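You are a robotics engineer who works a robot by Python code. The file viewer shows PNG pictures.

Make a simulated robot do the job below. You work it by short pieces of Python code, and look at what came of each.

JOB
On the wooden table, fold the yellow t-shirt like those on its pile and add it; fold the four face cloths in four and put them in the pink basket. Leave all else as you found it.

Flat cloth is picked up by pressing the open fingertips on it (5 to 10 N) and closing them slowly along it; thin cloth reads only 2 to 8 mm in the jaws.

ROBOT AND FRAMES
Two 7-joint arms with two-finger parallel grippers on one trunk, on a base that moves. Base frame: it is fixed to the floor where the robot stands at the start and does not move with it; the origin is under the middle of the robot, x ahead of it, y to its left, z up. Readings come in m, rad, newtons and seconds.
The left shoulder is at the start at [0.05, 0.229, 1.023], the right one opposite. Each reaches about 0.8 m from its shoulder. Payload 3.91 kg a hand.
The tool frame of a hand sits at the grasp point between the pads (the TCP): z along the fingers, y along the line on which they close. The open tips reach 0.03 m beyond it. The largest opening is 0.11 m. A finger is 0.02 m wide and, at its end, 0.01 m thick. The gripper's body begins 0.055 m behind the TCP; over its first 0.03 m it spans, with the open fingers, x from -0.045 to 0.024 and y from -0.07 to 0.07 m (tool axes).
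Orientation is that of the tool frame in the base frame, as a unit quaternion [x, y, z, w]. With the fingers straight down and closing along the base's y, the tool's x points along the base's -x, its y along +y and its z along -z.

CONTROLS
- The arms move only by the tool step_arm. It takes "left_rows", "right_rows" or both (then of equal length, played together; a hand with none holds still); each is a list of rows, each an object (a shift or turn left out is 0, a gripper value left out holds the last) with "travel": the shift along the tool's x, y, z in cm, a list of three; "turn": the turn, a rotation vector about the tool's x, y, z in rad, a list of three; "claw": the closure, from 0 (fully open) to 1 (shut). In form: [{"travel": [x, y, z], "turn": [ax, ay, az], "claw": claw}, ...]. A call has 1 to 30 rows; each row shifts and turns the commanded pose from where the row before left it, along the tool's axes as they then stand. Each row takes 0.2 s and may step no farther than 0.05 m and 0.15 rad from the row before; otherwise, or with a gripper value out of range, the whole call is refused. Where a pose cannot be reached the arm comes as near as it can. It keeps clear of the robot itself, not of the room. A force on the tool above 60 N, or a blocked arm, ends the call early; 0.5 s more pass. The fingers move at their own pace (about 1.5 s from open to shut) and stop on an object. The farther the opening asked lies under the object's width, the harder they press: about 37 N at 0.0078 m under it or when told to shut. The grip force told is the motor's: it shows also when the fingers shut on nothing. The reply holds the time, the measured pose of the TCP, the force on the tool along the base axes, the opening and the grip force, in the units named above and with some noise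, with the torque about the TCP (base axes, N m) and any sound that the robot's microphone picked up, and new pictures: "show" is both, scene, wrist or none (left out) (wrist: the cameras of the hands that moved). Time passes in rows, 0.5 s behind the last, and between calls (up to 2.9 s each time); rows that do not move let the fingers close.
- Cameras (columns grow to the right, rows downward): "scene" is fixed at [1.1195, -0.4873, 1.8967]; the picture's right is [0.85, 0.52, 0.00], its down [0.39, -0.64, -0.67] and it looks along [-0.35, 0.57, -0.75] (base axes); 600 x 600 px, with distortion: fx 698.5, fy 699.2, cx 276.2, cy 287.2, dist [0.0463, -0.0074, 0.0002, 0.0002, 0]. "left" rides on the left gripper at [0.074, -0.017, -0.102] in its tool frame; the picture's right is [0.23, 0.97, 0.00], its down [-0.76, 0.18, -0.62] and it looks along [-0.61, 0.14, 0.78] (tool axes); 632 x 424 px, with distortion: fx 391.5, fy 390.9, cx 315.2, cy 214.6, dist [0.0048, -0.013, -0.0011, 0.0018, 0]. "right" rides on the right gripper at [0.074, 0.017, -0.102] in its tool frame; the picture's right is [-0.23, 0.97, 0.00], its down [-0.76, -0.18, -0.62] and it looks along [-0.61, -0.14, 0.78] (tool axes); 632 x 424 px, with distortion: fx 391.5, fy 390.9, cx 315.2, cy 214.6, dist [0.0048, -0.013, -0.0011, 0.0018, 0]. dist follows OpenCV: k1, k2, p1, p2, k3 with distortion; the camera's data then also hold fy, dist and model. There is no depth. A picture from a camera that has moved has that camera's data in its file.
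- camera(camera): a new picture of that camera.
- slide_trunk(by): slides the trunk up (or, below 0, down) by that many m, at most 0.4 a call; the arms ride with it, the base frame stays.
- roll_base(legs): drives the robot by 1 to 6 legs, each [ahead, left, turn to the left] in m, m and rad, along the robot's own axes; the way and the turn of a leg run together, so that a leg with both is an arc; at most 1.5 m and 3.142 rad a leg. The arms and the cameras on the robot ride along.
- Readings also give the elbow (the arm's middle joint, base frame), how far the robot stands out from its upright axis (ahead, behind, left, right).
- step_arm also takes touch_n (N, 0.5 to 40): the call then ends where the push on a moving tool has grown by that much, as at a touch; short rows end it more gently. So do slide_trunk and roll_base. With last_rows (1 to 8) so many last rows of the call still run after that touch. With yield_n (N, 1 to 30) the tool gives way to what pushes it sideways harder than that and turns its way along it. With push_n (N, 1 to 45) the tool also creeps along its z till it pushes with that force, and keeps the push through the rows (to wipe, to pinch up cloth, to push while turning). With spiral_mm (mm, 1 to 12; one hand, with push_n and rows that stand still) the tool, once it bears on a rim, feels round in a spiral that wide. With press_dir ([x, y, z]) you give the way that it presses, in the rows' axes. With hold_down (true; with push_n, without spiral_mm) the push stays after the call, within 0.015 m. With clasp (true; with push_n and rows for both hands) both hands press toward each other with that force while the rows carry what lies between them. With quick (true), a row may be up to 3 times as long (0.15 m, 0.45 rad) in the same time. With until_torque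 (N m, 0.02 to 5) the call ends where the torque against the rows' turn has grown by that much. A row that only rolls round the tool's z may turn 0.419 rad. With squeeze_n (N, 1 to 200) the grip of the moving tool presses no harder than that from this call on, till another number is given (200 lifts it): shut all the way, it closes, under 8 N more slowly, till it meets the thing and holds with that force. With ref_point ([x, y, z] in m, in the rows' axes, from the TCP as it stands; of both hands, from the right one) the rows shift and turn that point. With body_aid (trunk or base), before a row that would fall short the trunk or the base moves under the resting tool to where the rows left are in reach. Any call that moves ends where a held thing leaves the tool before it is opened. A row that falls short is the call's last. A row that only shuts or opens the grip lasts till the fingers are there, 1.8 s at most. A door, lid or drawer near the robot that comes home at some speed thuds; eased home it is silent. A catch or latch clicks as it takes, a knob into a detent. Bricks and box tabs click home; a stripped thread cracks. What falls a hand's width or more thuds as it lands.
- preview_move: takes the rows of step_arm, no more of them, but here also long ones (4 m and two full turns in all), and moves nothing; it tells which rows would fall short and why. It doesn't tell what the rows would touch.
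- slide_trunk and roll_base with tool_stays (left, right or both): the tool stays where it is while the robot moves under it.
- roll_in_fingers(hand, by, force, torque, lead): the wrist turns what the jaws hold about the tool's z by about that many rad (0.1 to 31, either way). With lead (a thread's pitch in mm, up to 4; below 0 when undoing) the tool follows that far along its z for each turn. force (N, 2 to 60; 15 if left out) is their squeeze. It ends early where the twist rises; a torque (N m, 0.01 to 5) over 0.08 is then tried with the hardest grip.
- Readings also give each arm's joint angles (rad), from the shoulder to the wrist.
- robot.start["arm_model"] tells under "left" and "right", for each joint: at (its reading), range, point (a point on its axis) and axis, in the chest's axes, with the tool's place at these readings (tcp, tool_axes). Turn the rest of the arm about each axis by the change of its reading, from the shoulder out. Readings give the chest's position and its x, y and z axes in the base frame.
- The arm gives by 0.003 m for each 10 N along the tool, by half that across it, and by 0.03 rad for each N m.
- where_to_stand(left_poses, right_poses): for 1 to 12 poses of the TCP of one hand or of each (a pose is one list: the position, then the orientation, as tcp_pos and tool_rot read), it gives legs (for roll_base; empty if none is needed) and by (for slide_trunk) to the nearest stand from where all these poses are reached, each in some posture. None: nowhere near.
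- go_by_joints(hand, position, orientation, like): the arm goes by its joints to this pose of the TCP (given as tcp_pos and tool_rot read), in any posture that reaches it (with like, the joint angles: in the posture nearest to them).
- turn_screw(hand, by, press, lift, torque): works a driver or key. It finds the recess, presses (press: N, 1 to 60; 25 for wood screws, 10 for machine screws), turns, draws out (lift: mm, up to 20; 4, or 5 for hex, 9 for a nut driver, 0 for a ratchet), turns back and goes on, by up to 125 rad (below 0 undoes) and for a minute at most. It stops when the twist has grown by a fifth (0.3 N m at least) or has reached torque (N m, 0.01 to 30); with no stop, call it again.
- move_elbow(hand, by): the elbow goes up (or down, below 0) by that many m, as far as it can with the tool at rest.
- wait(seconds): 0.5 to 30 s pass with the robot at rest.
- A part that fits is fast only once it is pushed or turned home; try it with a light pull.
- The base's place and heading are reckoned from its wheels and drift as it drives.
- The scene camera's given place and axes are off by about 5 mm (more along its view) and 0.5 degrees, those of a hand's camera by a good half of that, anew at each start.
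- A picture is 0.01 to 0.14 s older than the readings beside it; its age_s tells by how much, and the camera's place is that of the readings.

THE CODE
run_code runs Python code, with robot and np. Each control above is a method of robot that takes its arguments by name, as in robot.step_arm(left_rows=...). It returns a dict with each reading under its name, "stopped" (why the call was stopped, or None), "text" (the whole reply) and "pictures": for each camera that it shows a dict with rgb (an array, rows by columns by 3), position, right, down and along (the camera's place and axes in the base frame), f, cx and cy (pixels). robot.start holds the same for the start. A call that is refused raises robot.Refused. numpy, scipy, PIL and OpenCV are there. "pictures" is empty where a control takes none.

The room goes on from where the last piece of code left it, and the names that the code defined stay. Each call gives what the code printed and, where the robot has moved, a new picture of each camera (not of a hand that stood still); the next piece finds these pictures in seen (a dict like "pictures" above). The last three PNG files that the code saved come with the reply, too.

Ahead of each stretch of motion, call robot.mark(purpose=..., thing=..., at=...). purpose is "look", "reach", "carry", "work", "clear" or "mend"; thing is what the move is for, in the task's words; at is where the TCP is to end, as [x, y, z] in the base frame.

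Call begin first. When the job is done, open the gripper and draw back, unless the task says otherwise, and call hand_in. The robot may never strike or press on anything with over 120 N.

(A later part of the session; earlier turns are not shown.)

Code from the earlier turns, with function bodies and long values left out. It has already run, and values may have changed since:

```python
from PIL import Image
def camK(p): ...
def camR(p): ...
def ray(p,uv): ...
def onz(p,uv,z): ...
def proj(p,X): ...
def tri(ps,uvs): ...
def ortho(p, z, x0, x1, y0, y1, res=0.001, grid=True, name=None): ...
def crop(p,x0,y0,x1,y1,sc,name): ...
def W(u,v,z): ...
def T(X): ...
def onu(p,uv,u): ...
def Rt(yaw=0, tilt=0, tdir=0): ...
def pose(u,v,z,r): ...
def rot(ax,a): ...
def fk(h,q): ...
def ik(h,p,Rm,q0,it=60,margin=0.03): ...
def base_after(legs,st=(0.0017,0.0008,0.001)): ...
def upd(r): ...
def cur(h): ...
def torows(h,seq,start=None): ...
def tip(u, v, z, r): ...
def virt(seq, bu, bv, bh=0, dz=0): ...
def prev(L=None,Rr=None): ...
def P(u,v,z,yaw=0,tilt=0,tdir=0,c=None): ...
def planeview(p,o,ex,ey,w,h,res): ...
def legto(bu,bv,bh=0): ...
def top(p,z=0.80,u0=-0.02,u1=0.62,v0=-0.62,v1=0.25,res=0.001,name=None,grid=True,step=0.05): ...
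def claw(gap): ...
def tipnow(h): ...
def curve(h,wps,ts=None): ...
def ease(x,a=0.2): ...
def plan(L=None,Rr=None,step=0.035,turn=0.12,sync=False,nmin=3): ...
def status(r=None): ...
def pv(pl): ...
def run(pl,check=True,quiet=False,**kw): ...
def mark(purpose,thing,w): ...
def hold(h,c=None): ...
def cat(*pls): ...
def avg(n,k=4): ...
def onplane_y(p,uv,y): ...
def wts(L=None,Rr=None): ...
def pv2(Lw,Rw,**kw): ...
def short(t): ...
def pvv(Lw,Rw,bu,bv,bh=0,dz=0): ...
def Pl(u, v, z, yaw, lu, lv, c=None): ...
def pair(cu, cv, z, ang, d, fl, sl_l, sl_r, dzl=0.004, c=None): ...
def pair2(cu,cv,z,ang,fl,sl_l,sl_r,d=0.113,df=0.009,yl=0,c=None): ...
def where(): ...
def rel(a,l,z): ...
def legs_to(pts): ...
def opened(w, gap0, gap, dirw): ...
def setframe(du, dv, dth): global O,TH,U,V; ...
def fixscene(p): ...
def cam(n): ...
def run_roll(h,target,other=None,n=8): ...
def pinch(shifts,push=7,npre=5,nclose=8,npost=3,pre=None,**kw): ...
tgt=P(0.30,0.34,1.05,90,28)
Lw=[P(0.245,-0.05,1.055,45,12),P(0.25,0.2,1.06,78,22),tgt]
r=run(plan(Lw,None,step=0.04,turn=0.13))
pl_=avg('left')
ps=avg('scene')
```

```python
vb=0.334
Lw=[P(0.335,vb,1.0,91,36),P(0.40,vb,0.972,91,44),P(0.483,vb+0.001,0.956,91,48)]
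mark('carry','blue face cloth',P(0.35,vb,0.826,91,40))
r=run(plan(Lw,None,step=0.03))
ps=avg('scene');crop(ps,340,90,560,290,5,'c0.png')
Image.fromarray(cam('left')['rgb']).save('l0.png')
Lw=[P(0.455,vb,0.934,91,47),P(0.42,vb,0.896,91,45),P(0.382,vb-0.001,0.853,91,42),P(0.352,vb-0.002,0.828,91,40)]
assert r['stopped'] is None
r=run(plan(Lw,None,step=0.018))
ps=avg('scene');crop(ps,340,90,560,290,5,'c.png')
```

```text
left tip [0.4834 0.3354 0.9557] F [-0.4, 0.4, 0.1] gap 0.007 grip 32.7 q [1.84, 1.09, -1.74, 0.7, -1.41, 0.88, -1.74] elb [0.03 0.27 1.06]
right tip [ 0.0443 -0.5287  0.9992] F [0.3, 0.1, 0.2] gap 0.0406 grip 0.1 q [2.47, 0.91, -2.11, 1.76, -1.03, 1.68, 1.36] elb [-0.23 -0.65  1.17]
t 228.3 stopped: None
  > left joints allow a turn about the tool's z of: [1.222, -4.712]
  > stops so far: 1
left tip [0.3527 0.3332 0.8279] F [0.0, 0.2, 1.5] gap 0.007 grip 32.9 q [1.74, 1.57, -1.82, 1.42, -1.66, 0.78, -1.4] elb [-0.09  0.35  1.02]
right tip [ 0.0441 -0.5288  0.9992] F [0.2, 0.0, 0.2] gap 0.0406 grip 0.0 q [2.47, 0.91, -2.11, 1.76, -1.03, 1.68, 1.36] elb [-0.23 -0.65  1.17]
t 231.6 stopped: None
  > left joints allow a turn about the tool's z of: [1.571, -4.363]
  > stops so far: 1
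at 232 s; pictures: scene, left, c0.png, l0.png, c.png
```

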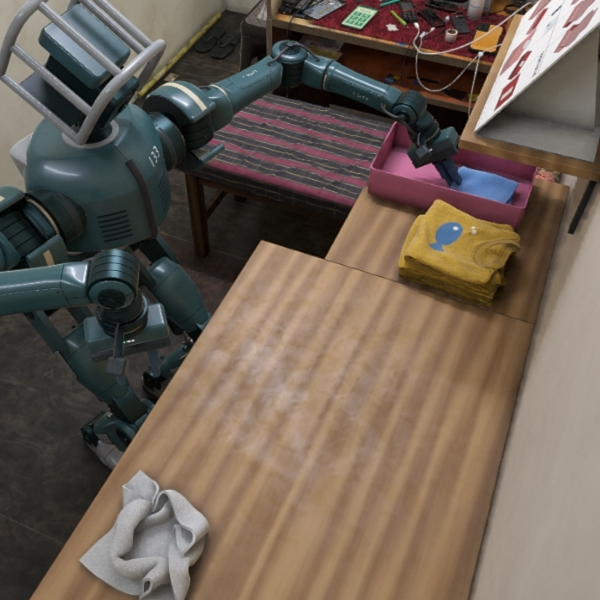

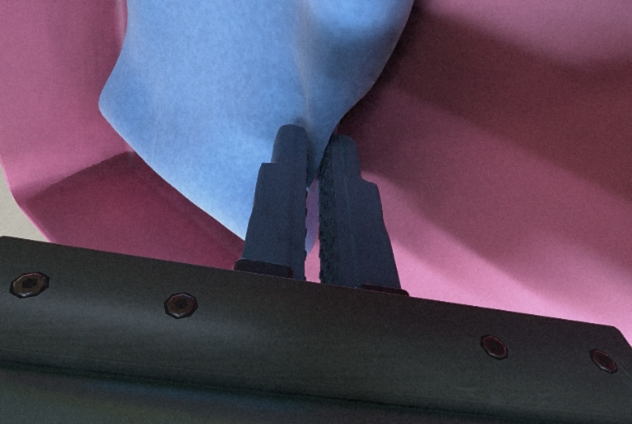

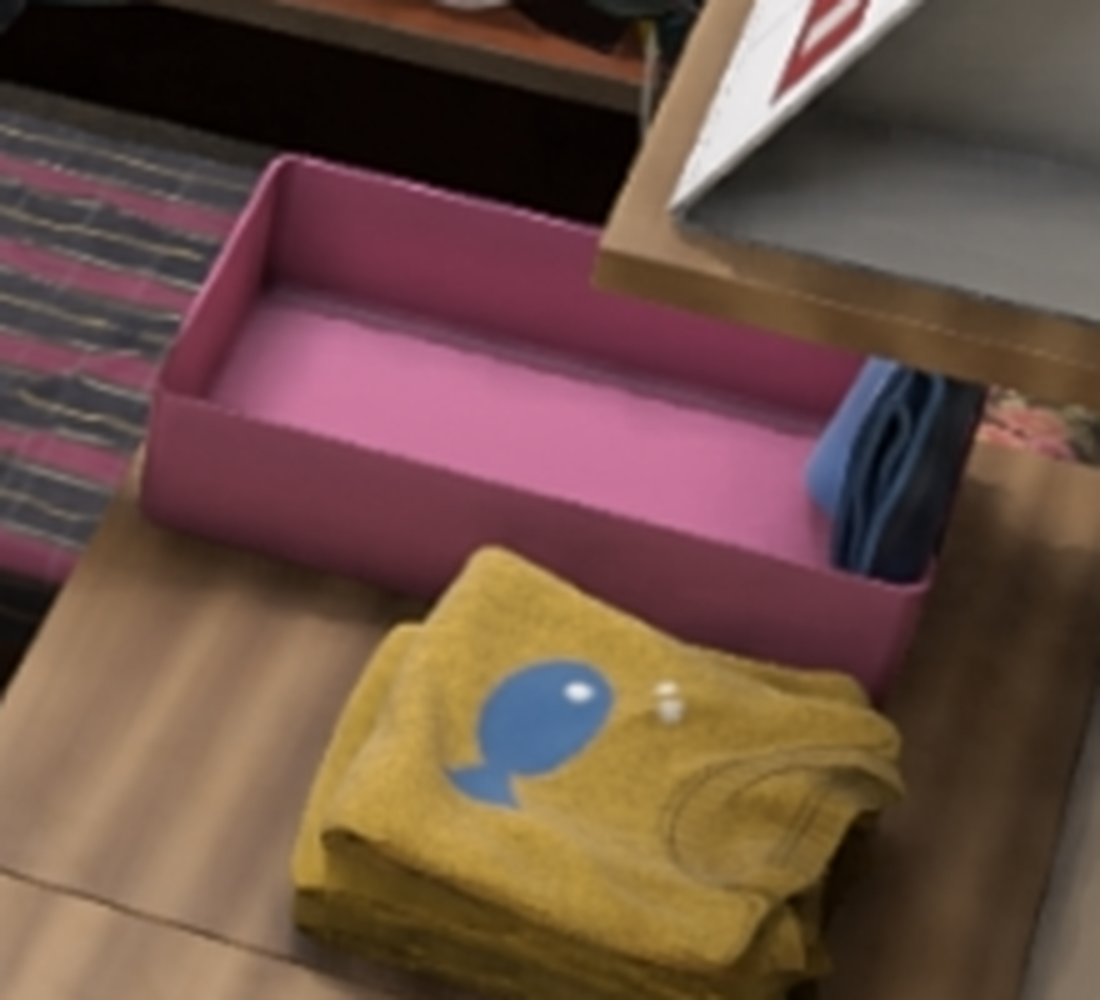

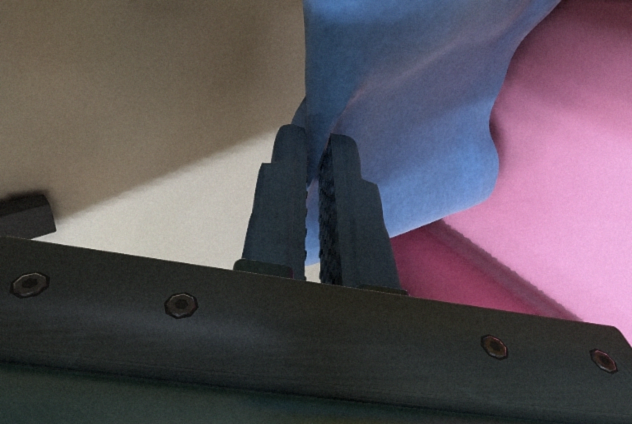

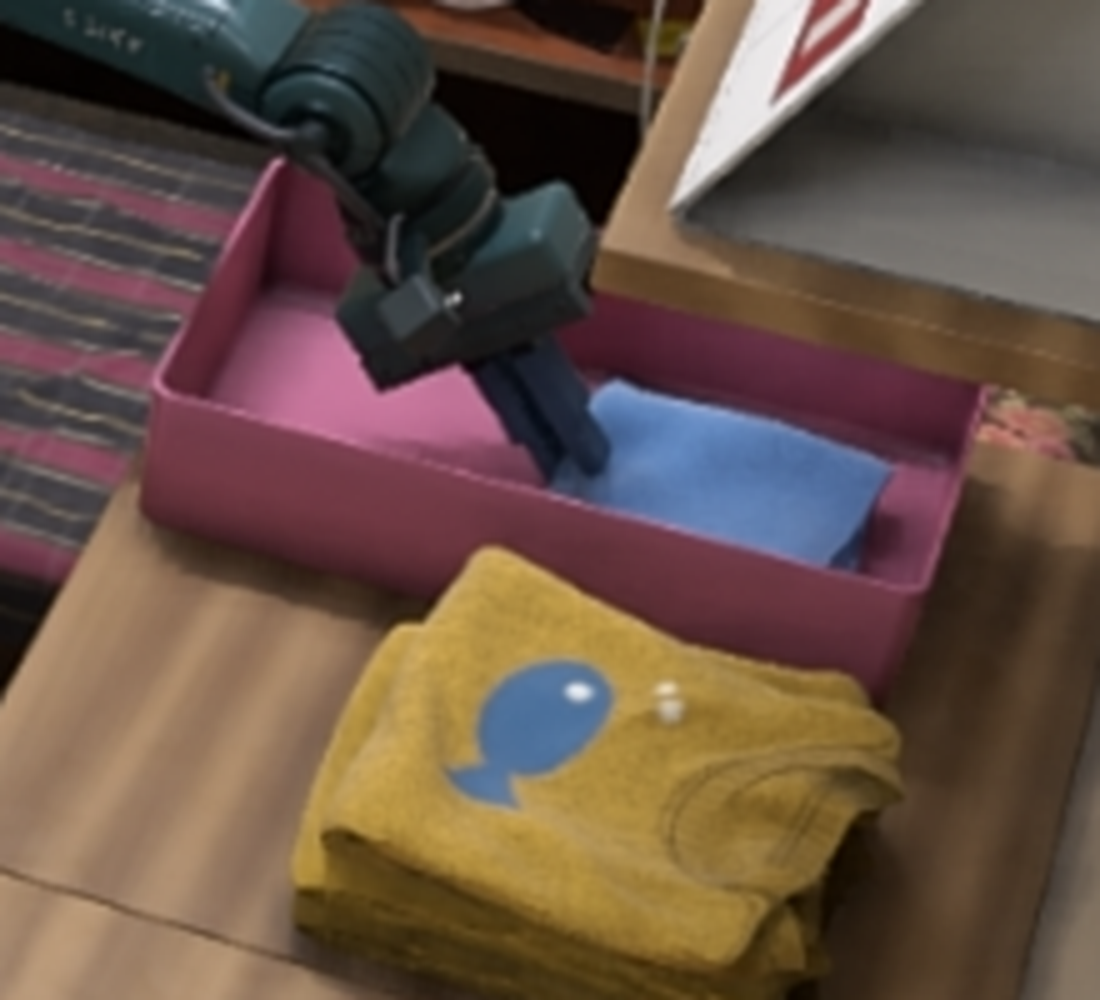

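```python
ps=avg('scene',10);crop(ps,440,150,540,215,11,'c.png')
pl_=avg('left');im=np.clip(pl_['rgb'].astype(float)*1.4,0,255).astype(np.uint8);Image.fromarray(im).resize((1264,848),Image.LANCZOS).save('l.png')
X,e=tri([ps,pl_],[(518.5,183.5),(100,107)]);print(T(X),e)
print([np.round(T(onz(ps,[(518.5,183.5)],z)[0]),3) for z in (0.81,0.82,0.83,0.84)])
print([np.round(T(onz(pl_,[(100,107)],z)[0]),3) for z in (0.81,0.82,0.83,0.84)])
```

```text
[0.48615354 0.37328638 0.84221149] [array([ 0.5, -1.3]), array([ 4.3, -3.8])]
[array([0.486, 0.41 , 0.81 ]), array([0.486, 0.397, 0.82 ]), array([0.486, 0.384, 0.83 ]), array([0.486, 0.371, 0.84 ])]
[array([0.561, 0.417, 0.81 ]), array([0.539, 0.405, 0.82 ]), array([0.518, 0.393, 0.83 ]), array([0.496, 0.381, 0.84 ])]
at 232 s; pictures: c.png, l.png
```

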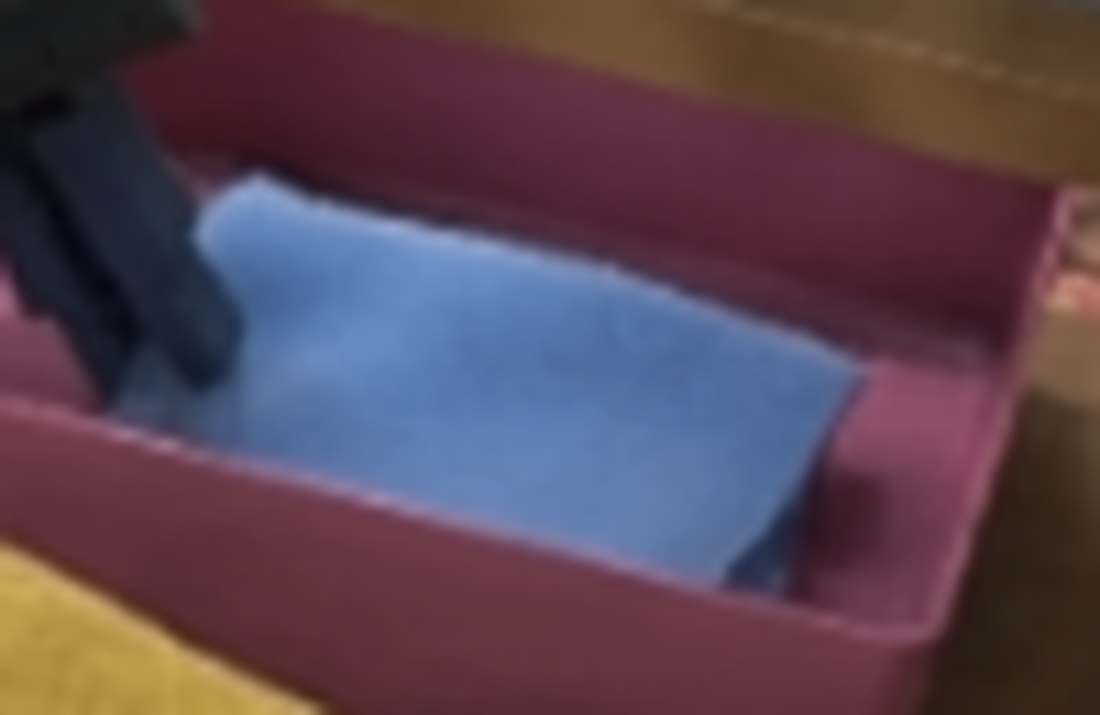

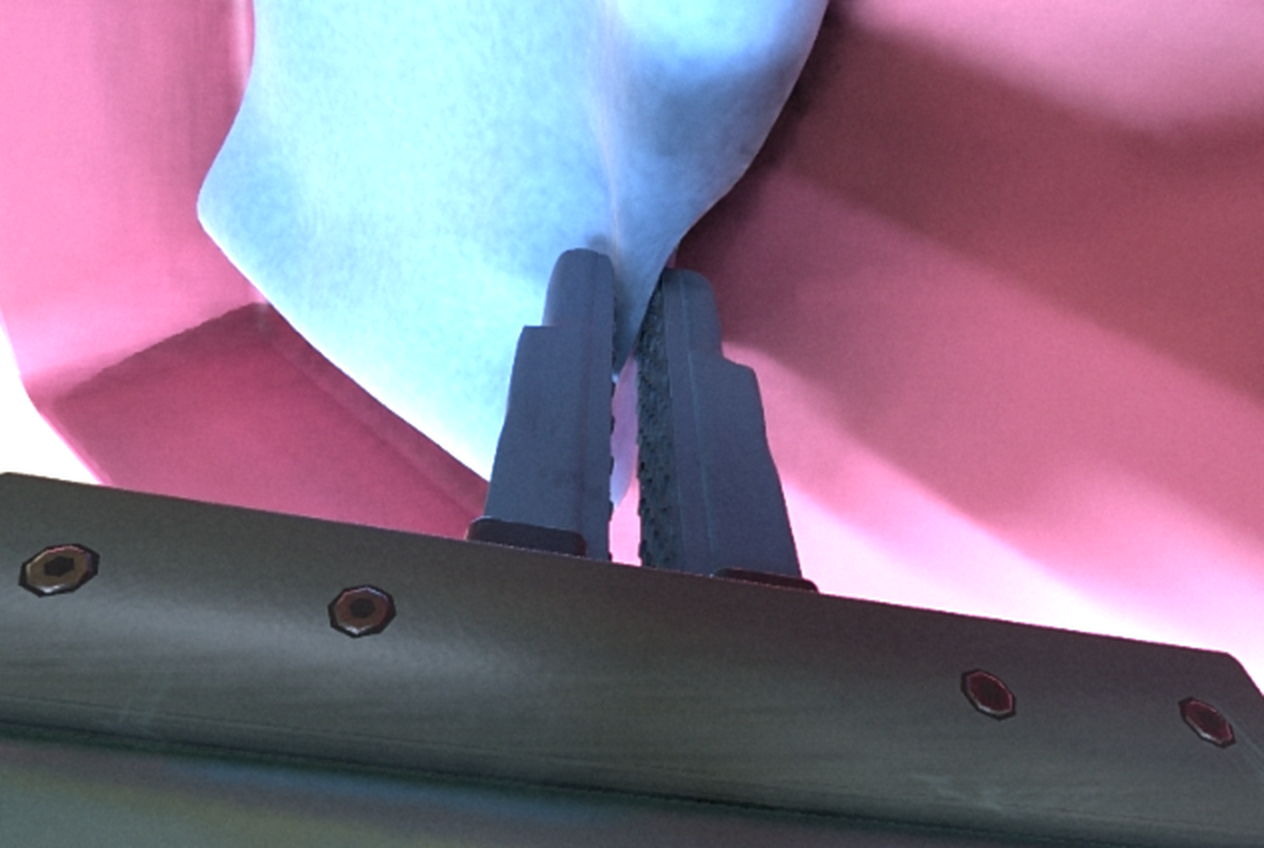

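```python
Lw=[P(0.325,0.332,0.848,91,33),P(0.28,0.331,0.858,91,22),P(0.24,0.330,0.852,91,12)]
mark('carry','blue face cloth',P(0.21,0.33,0.828,91,5))
r=run(plan(Lw,None,step=0.018))
ps=avg('scene',10);crop(ps,380,130,520,215,8,'c.png')
pl_=avg('left');Image.fromarray(pl_['rgb']).resize((1264,848),Image.LANCZOS).save('l.png')
```

```text
left tip [0.2397 0.3296 0.853 ] F [0.0, 0.3, 0.2] gap 0.0066 grip 31.0 q [1.81, 1.61, -1.65, 1.49, -1.62, 1.53, -1.42] elb [-0.1   0.35  1.02]
right tip [ 0.0442 -0.5287  0.9992] F [0.2, -0.1, 0.2] gap 0.0406 grip 0.0 q [2.47, 0.91, -2.11, 1.76, -1.03, 1.68, 1.36] elb [-0.23 -0.65  1.17]
t 233.9 stopped: None
  > left joints allow a turn about the tool's z of: [1.571, -4.363]
  > stops so far: 1
at 234 s; pictures: scene, left, c.png, l.png
```

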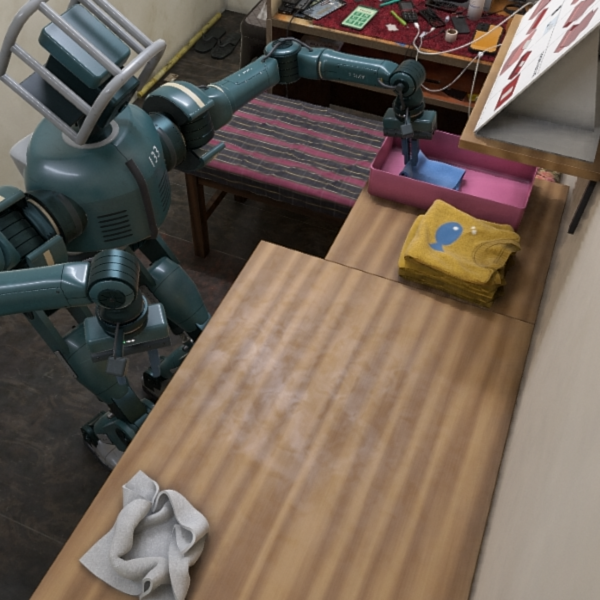

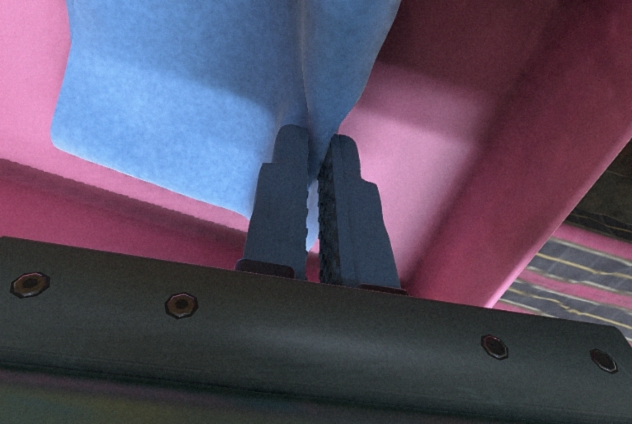

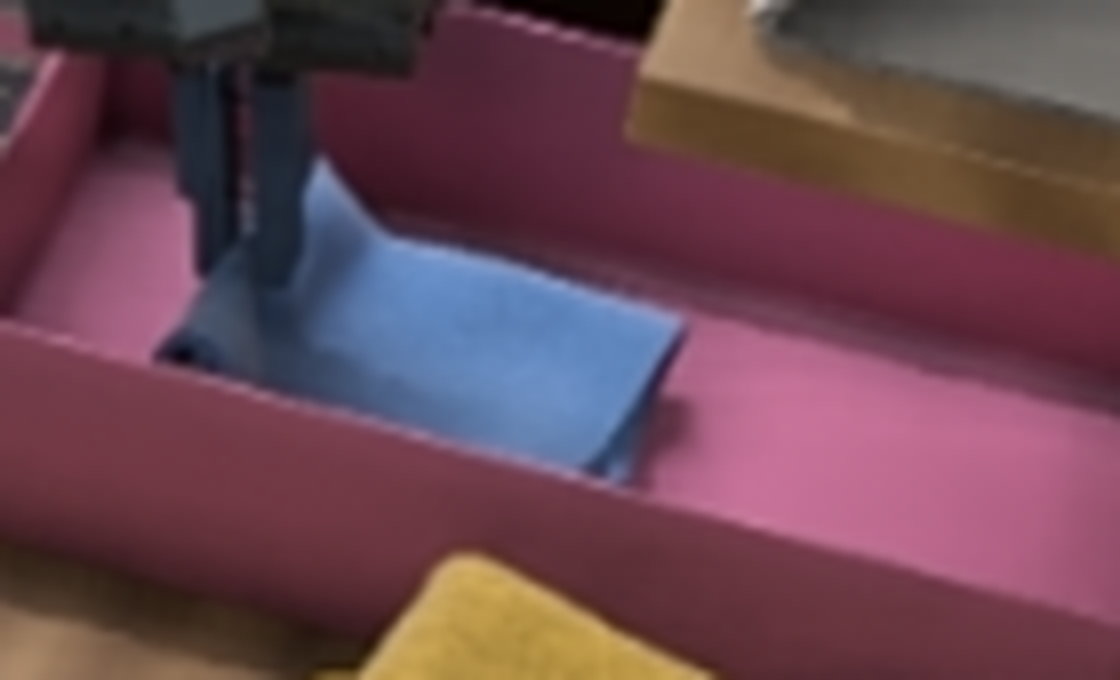

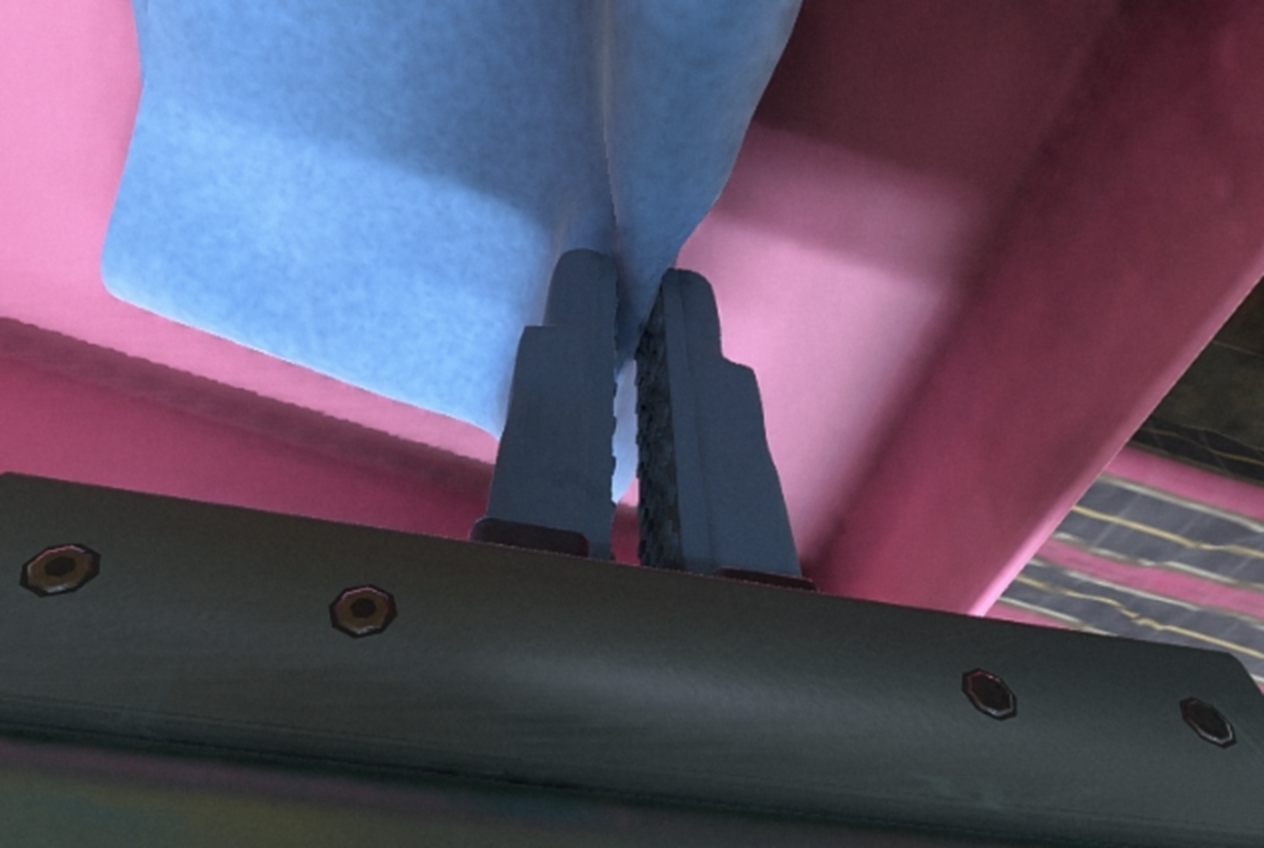

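```python
a=(380+686/8-0.5,130+322/8-0.5)
X,e=tri([ps,pl_],[a,(52,143)]);print(T(X),e)
print([np.round(T(onz(ps,[a],z)[0]),3) for z in (0.81,0.82,0.83,0.84)])
print([np.round(T(onz(pl_,[(52,143)],z)[0]),3) for z in (0.81,0.82,0.83,0.84)])
print('lower',[np.round(T(onz(ps,[(380+630/8,130+482/8)],z)[0]),3) for z in (0.81,0.82,0.83)])
print('upper',[np.round(T(onz(ps,[(380+580/8,130+468/8)],z)[0]),3) for z in (0.82,0.83,0.84)])
print('tip in scene',proj(ps,W(*tipnow('left'))), (380+250/8,130+283/8))
print('scene cam',T(ps['position']))
print('floor edge scene',[np.round(T(onz(ps,[(380+800/8,130+345/8)],z)[0]),3) for z in (0.803,0.81,0.82)])
print('floor edge hand',[np.round(T(onz(pl_,[(100,188)],z)[0]),3) for z in (0.803,0.81,0.82)])
crop(ps,440,155,480,200,24,'c.png')
```

```text
[0.36200971 0.37371834 0.84103958] [array([ 0.5, -0.7]), array([ 2.7, -2.8])]
[array([0.358, 0.412, 0.81 ]), array([0.359, 0.398, 0.82 ]), array([0.36 , 0.385, 0.83 ]), array([0.362, 0.372, 0.84 ])]
[array([0.392, 0.401, 0.81 ]), array([0.383, 0.393, 0.82 ]), array([0.374, 0.385, 0.83 ]), array([0.365, 0.377, 0.84 ])]
lower [array([0.362, 0.33 , 0.81 ]), array([0.363, 0.318, 0.82 ]), array([0.365, 0.305, 0.83 ])]
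upper [array([0.348, 0.318, 0.82 ]), array([0.35 , 0.306, 0.83 ]), array([0.351, 0.293, 0.84 ])]
tip in scene [[411.10580624 162.97499056]] (411.25, 165.375)
scene cam [ 0.47843681 -1.01423304  1.8967    ]
floor edge scene [array([0.393, 0.422, 0.803]), array([0.394, 0.413, 0.81 ]), array([0.395, 0.4  , 0.82 ])]
floor edge hand [array([0.369, 0.43 , 0.803]), array([0.364, 0.424, 0.81 ]), array([0.357, 0.414, 0.82 ])]
at 234 s; pictures: c.png
```

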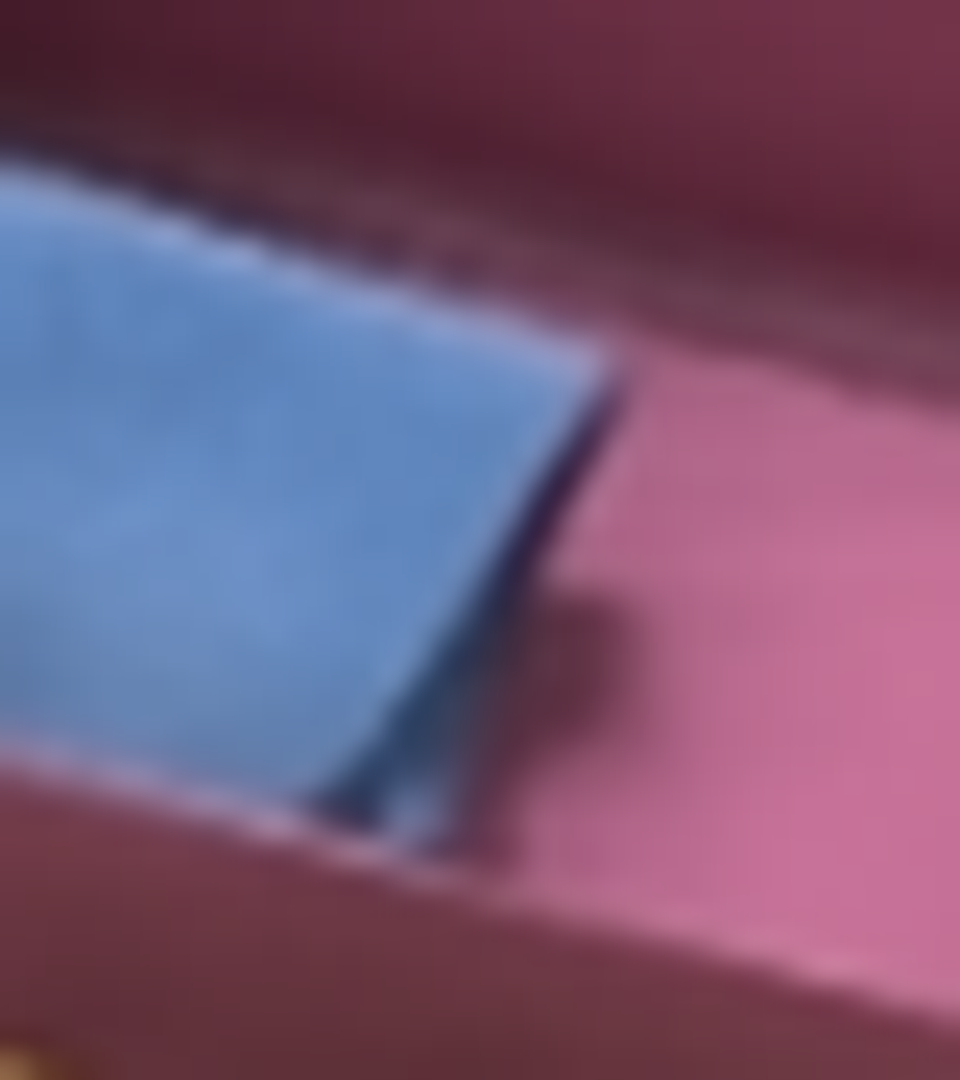

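```python
Lw=[P(0.243,0.33,0.90,91,16),P(0.24,0.33,0.945,91,24),P(0.235,0.33,0.965,91,30)]
mark('mend','blue face cloth',P(0.49,0.334,0.838,91,45))
r=run(plan(Lw,None,step=0.025))
ps=avg('scene',10);crop(ps,370,100,510,205,8,'c.png')
pl_=avg('left');Image.fromarray(pl_['rgb']).resize((1264,848),Image.LANCZOS).save('l.png')
Lw=[P(0.28,0.331,0.945,91,33),P(0.35,0.332,0.922,91,38),P(0.42,0.333,0.882,91,43),P(0.485,0.334,0.84,91,47)]
print(prev(Lw))
```

```text
left tip [0.2348 0.3304 0.9642] F [-0.6, 0.0, -0.3] gap 0.0066 grip 30.6 q [2.08, 1.73, -1.56, 1.66, -1.69, 1.57, -1.41] elb [-0.14  0.36  1.01]
right tip [ 0.0443 -0.5288  0.9991] F [0.3, -0.1, 0.1] gap 0.0406 grip 0.0 q [2.47, 0.91, -2.11, 1.76, -1.03, 1.68, 1.36] elb [-0.23 -0.65  1.17]
t 235.7 stopped: None
  > left joints allow a turn about the tool's z of: [1.571, -4.363]
  > stops so far: 1
every row is in reach
at 238 s; pictures: scene, left, c.png, l.png
```

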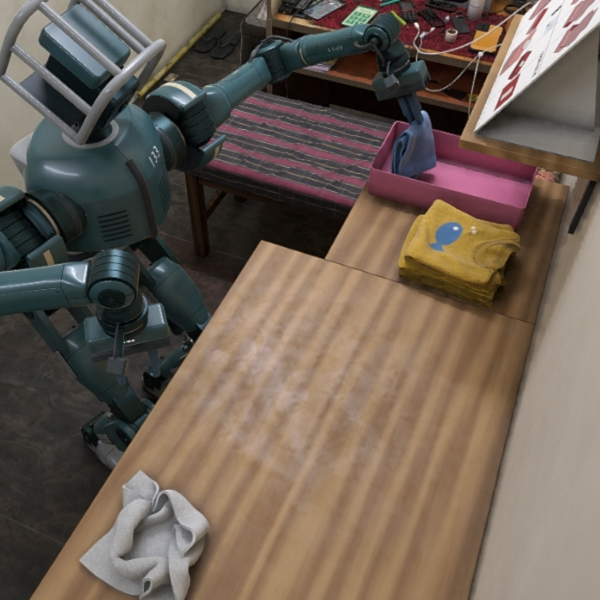

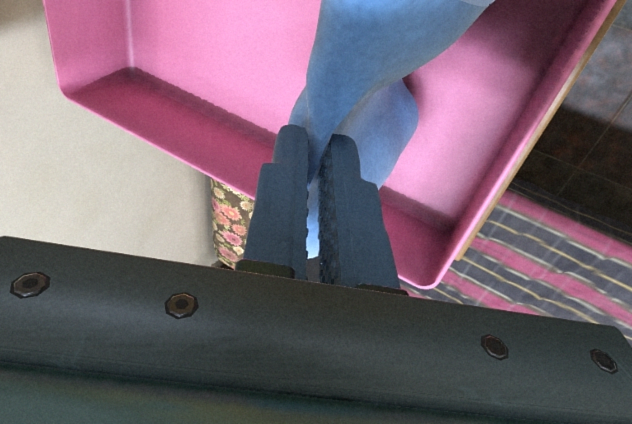

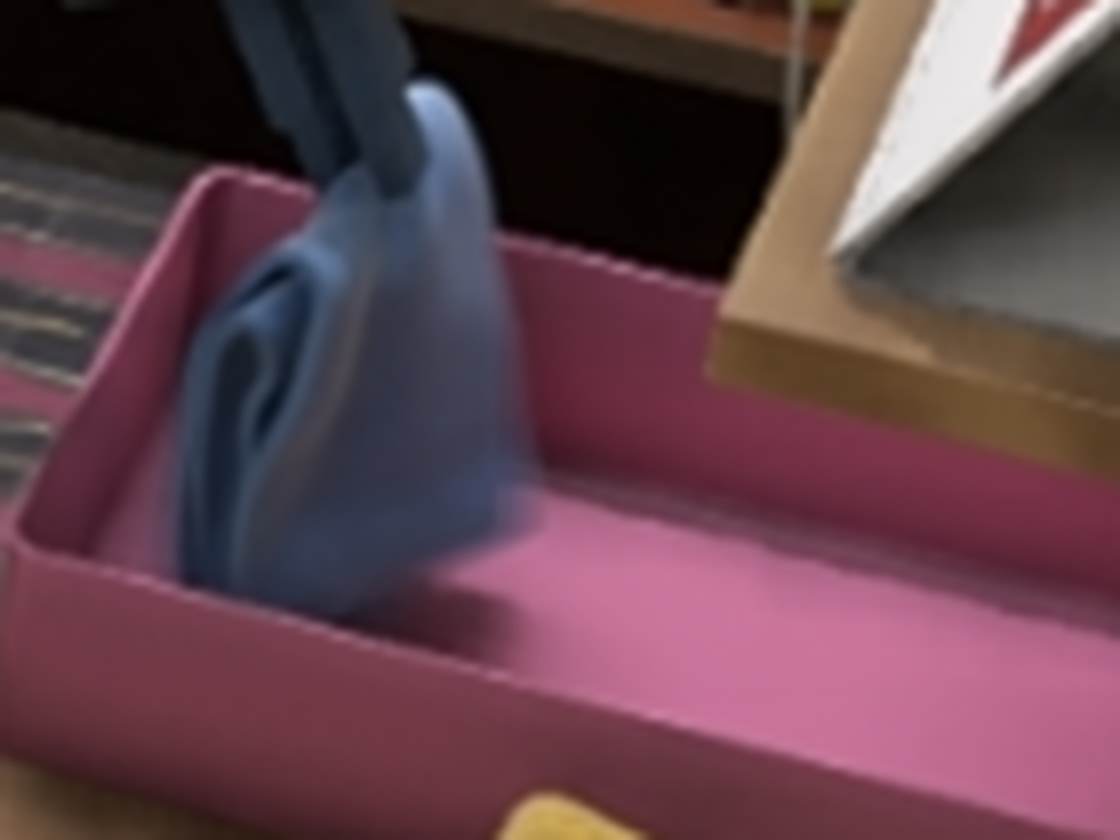

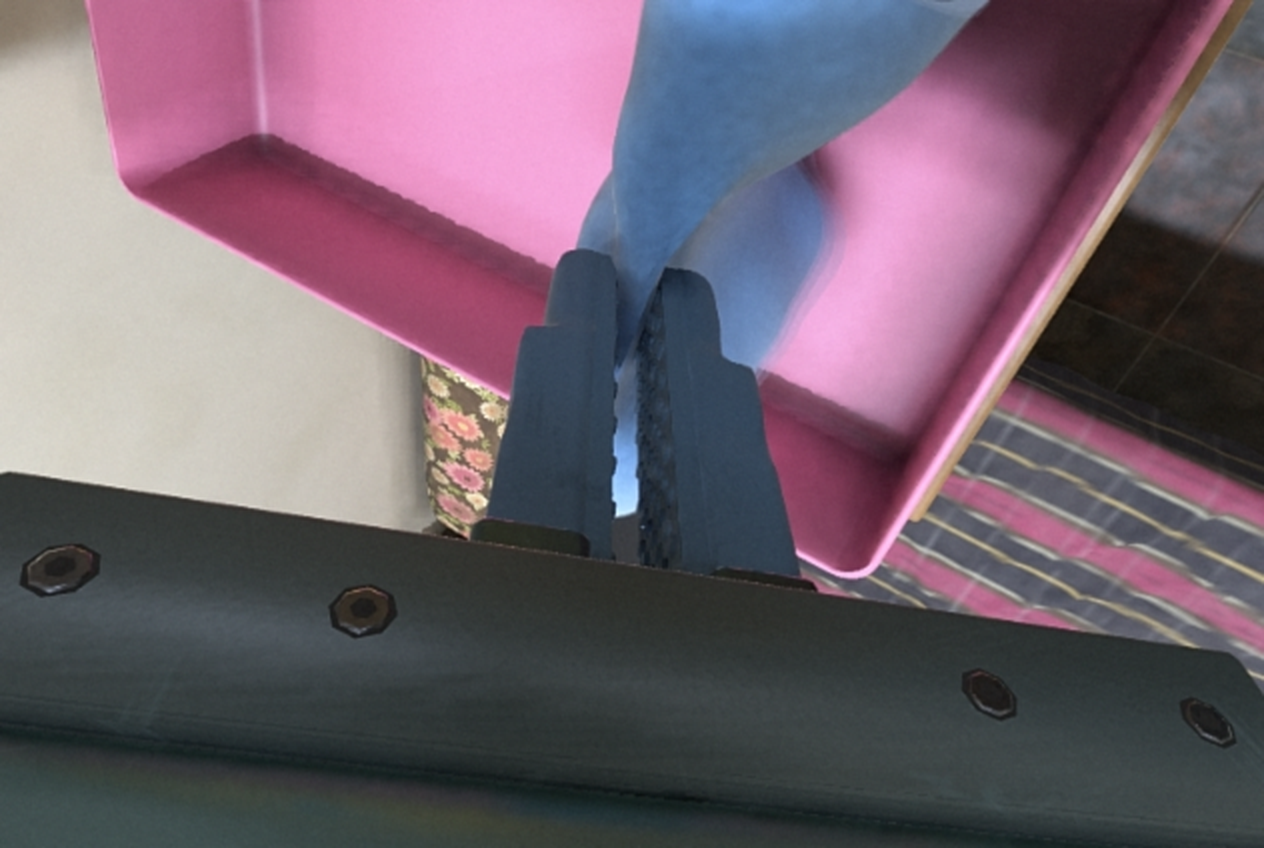

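```python
ps=avg('scene',3);crop(ps,370,100,510,205,8,'c.png')
pl_=avg('left',2);Image.fromarray(pl_['rgb']).resize((1264,848),Image.LANCZOS).save('l.png')
for nm,px in [('far crease corner',(370+520/8,100+510/8)),('open top',(370+250/8,100+290/8)),('crease top',(370+430/8,100+85/8))]:
    print(nm,[np.round(T(onz(ps,[px],z)[0]),3) for z in (0.82,0.84,0.92,0.94,0.96,0.98)])
```

```text
far crease corner [array([0.286, 0.392, 0.82 ]), array([0.29 , 0.366, 0.84 ]), array([0.304, 0.262, 0.92 ]), array([0.308, 0.235, 0.94 ]), array([0.311, 0.209, 0.96 ]), array([0.315, 0.183, 0.98 ])]
open top [array([0.178, 0.467, 0.82 ]), array([0.184, 0.439, 0.84 ]), array([0.206, 0.329, 0.92 ]), array([0.212, 0.302, 0.94 ]), array([0.217, 0.274, 0.96 ]), array([0.223, 0.247, 0.98 ])]
crease top [array([0.2  , 0.598, 0.82 ]), array([0.205, 0.568, 0.84 ]), array([0.226, 0.448, 0.92 ]), array([0.231, 0.418, 0.94 ]), array([0.236, 0.388, 0.96 ]), array([0.241, 0.359, 0.98 ])]
at 238 s; pictures: c.png, l.png
```

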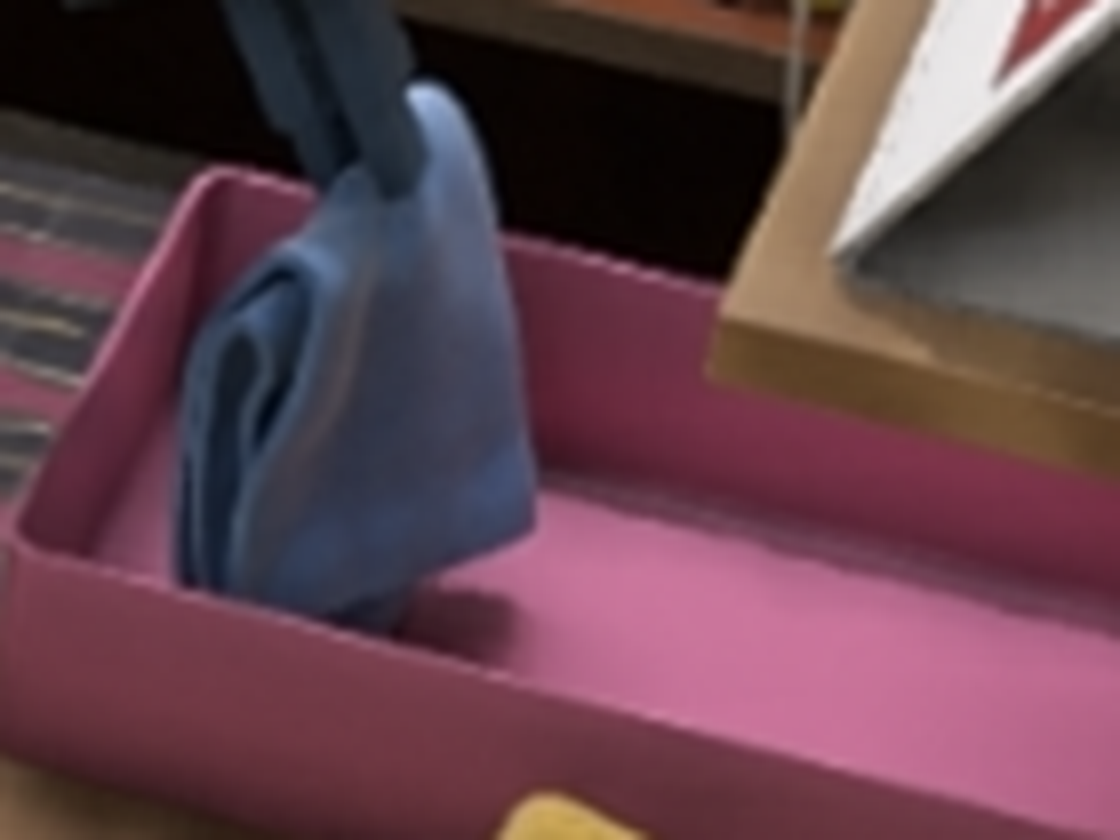

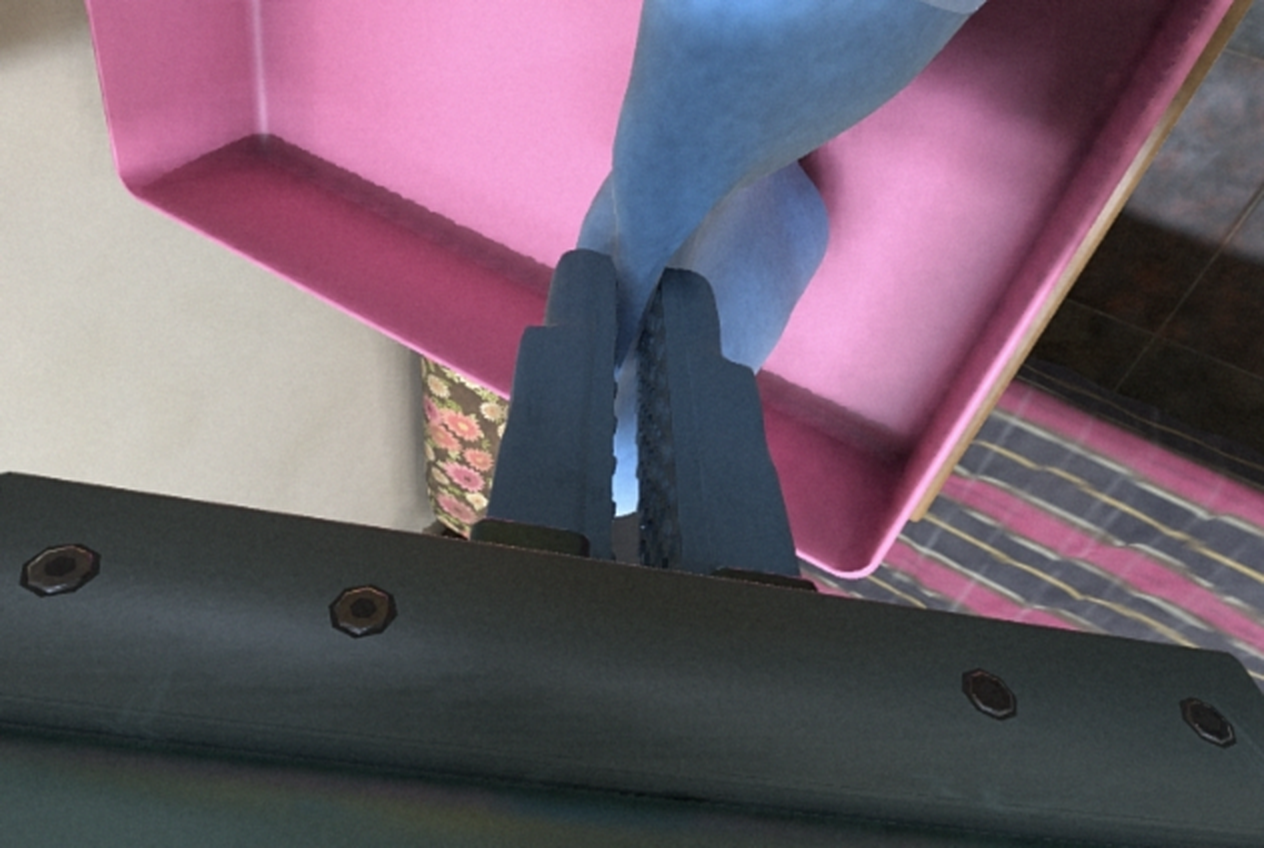

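```python
Lw=[P(0.22,0.33,1.02,91,28),P(0.15,0.33,1.04,91,22),P(0.09,0.33,1.0,91,14),P(0.10,0.33,0.955,91,10),P(0.18,0.33,0.945,91,12),P(0.26,0.331,0.915,91,18),P(0.33,0.332,0.872,91,27)]
r=run(plan(Lw,None,step=0.025))
ps=avg('scene',4);crop(ps,360,110,510,215,8,'c.png')
pl_=avg('left',2);Image.fromarray(pl_['rgb']).resize((1264,848),Image.LANCZOS).save('l.png')
```

```text
left tip [0.3302 0.3314 0.8714] F [-0.4, 0.0, 0.0] gap 0.0062 grip 29.8 q [1.1, 1.47, -0.89, 1.32, -1.7, 1.3, -1.47] elb [-0.07  0.34  1.01]
right tip [ 0.0443 -0.5287  0.9992] F [0.2, 0.0, 0.0] gap 0.0406 grip 0.2 q [2.47, 0.91, -2.12, 1.76, -1.02, 1.68, 1.36] elb [-0.23 -0.65  1.18]
t 244.1 stopped: None
  > left joints allow a turn about the tool's z of: [1.396, -4.363]
  > stops so far: 1
at 244 s; pictures: scene, left, c.png, l.png
```

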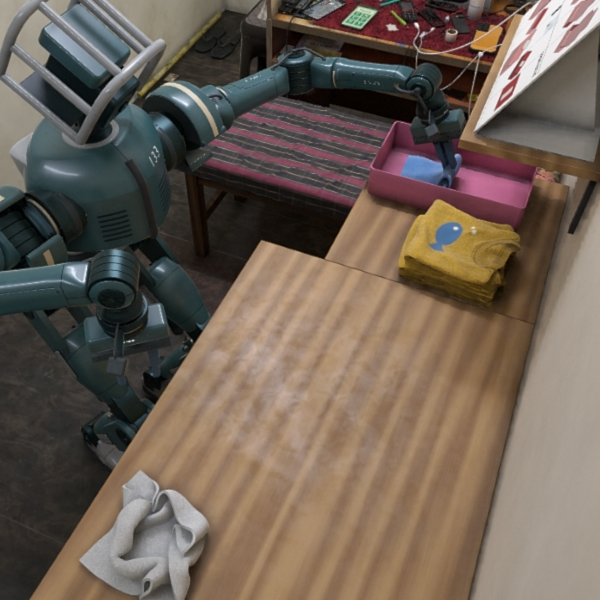

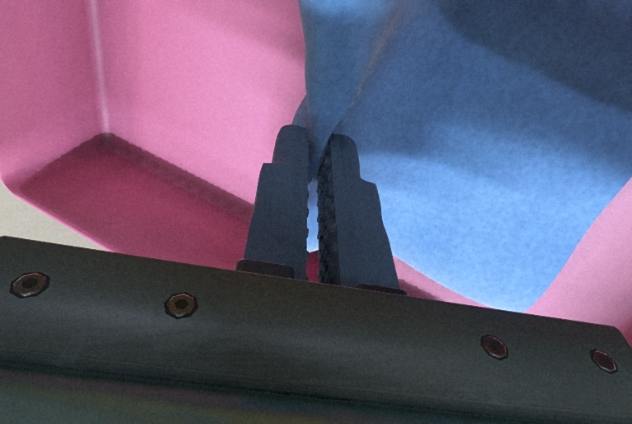

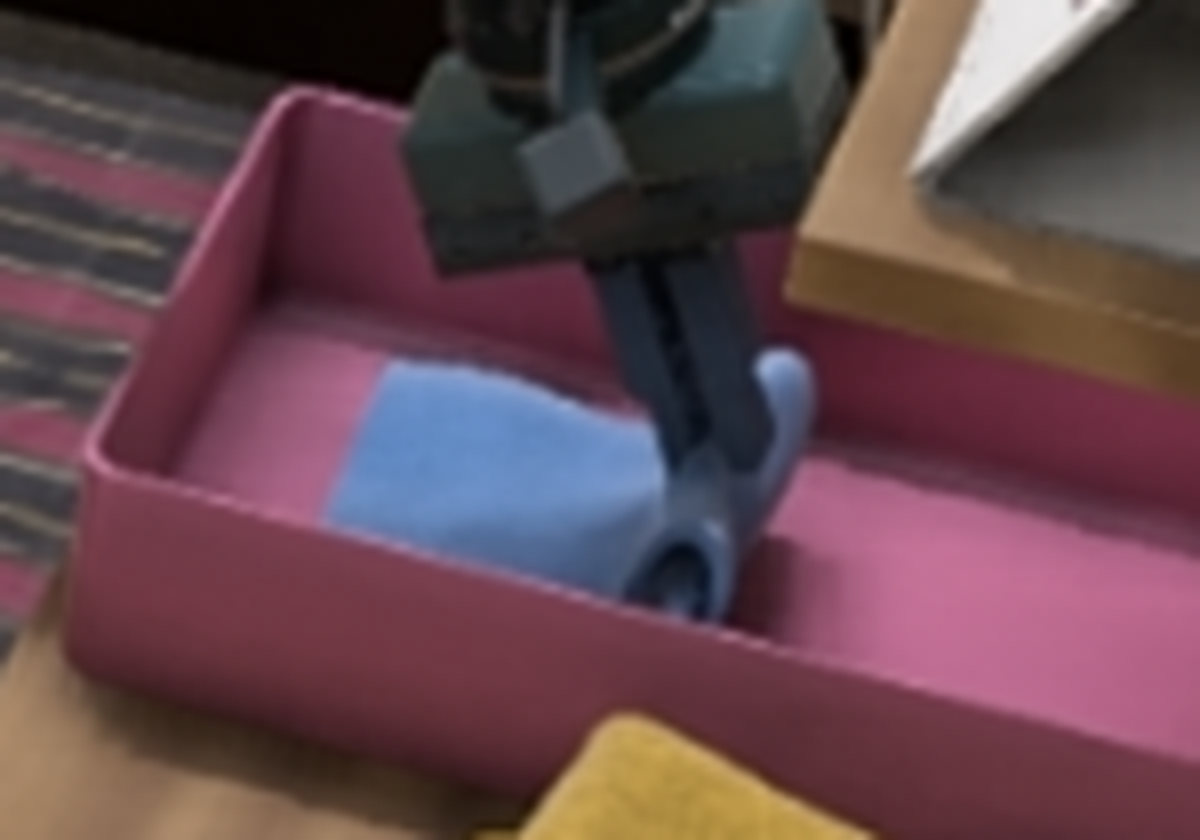

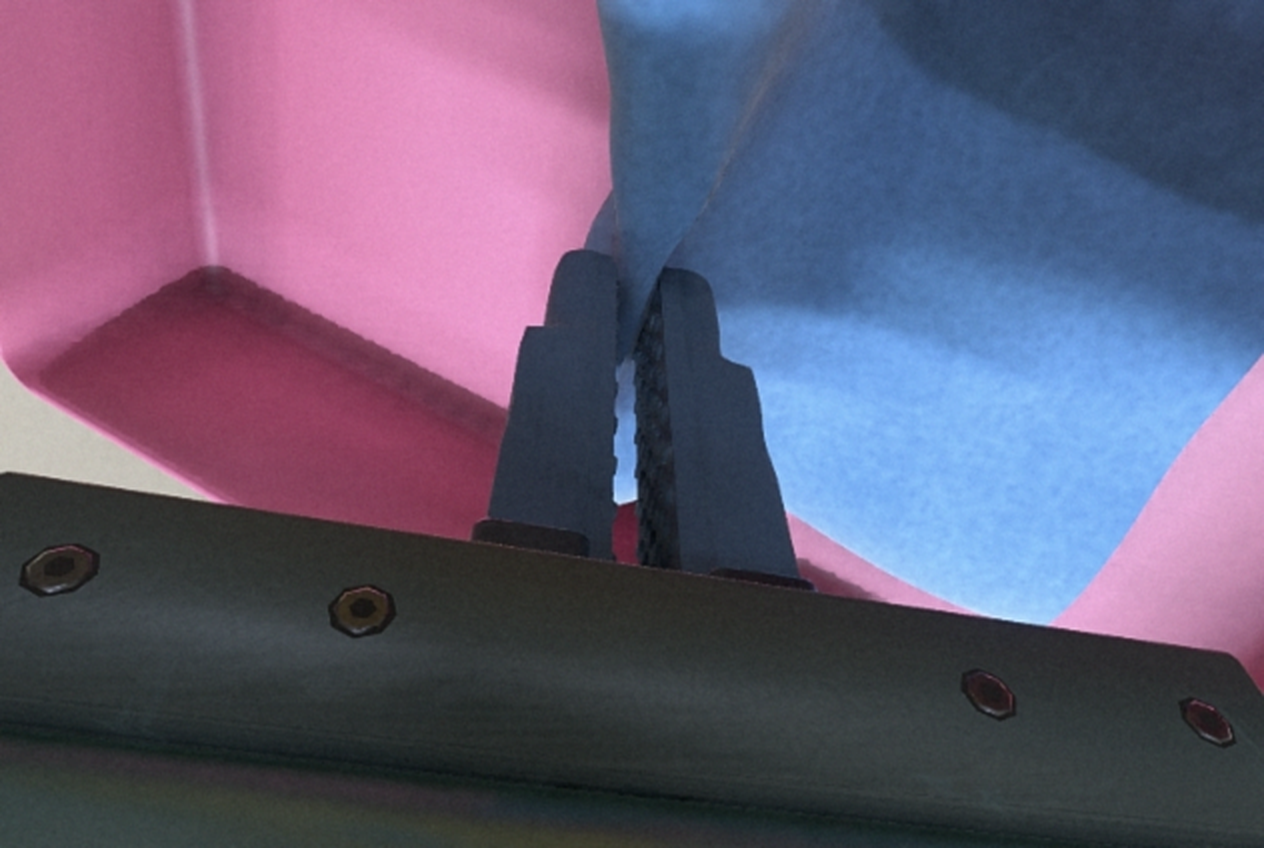

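```python
a=(360+388/8-0.5,110+362/8-0.5)
X,e=tri([ps,pl_],[a,(521,320)]);print(T(X),e)
Lw=[P(0.39,0.332,0.86,91,36),P(0.45,0.333,0.85,91,43),P(0.487,0.334,0.838,91,45)]
r=run(plan(Lw,None,step=0.022))
ps=avg('scene',4);crop(ps,410,125,550,225,8,'c.png')
pl_=avg('left',2);Image.fromarray(pl_['rgb']).resize((1264,848),Image.LANCZOS).save('l.png')
```

```text
[0.21716655 0.38975573 0.82875422] [array([-0.2, -0.3]), array([-1.3, -1.9])]
left tip [0.4869 0.3337 0.8389] F [-0.7, 0.3, 0.8] gap 0.0061 grip 28.9 q [1.25, 1.03, -0.93, 0.65, -1.78, 0.88, -1.81] elb [0.04 0.26 0.98]
right tip [ 0.0442 -0.5287  0.9993] F [0.3, -0.1, 0.2] gap 0.0406 grip 0.0 q [2.47, 0.91, -2.12, 1.76, -1.02, 1.68, 1.36] elb [-0.23 -0.65  1.18]
t 246.2 stopped: None
  > left joints allow a turn about the tool's z of: [1.222, -4.887]
  > stops so far: 1
at 246 s; pictures: scene, left, c.png, l.png
```

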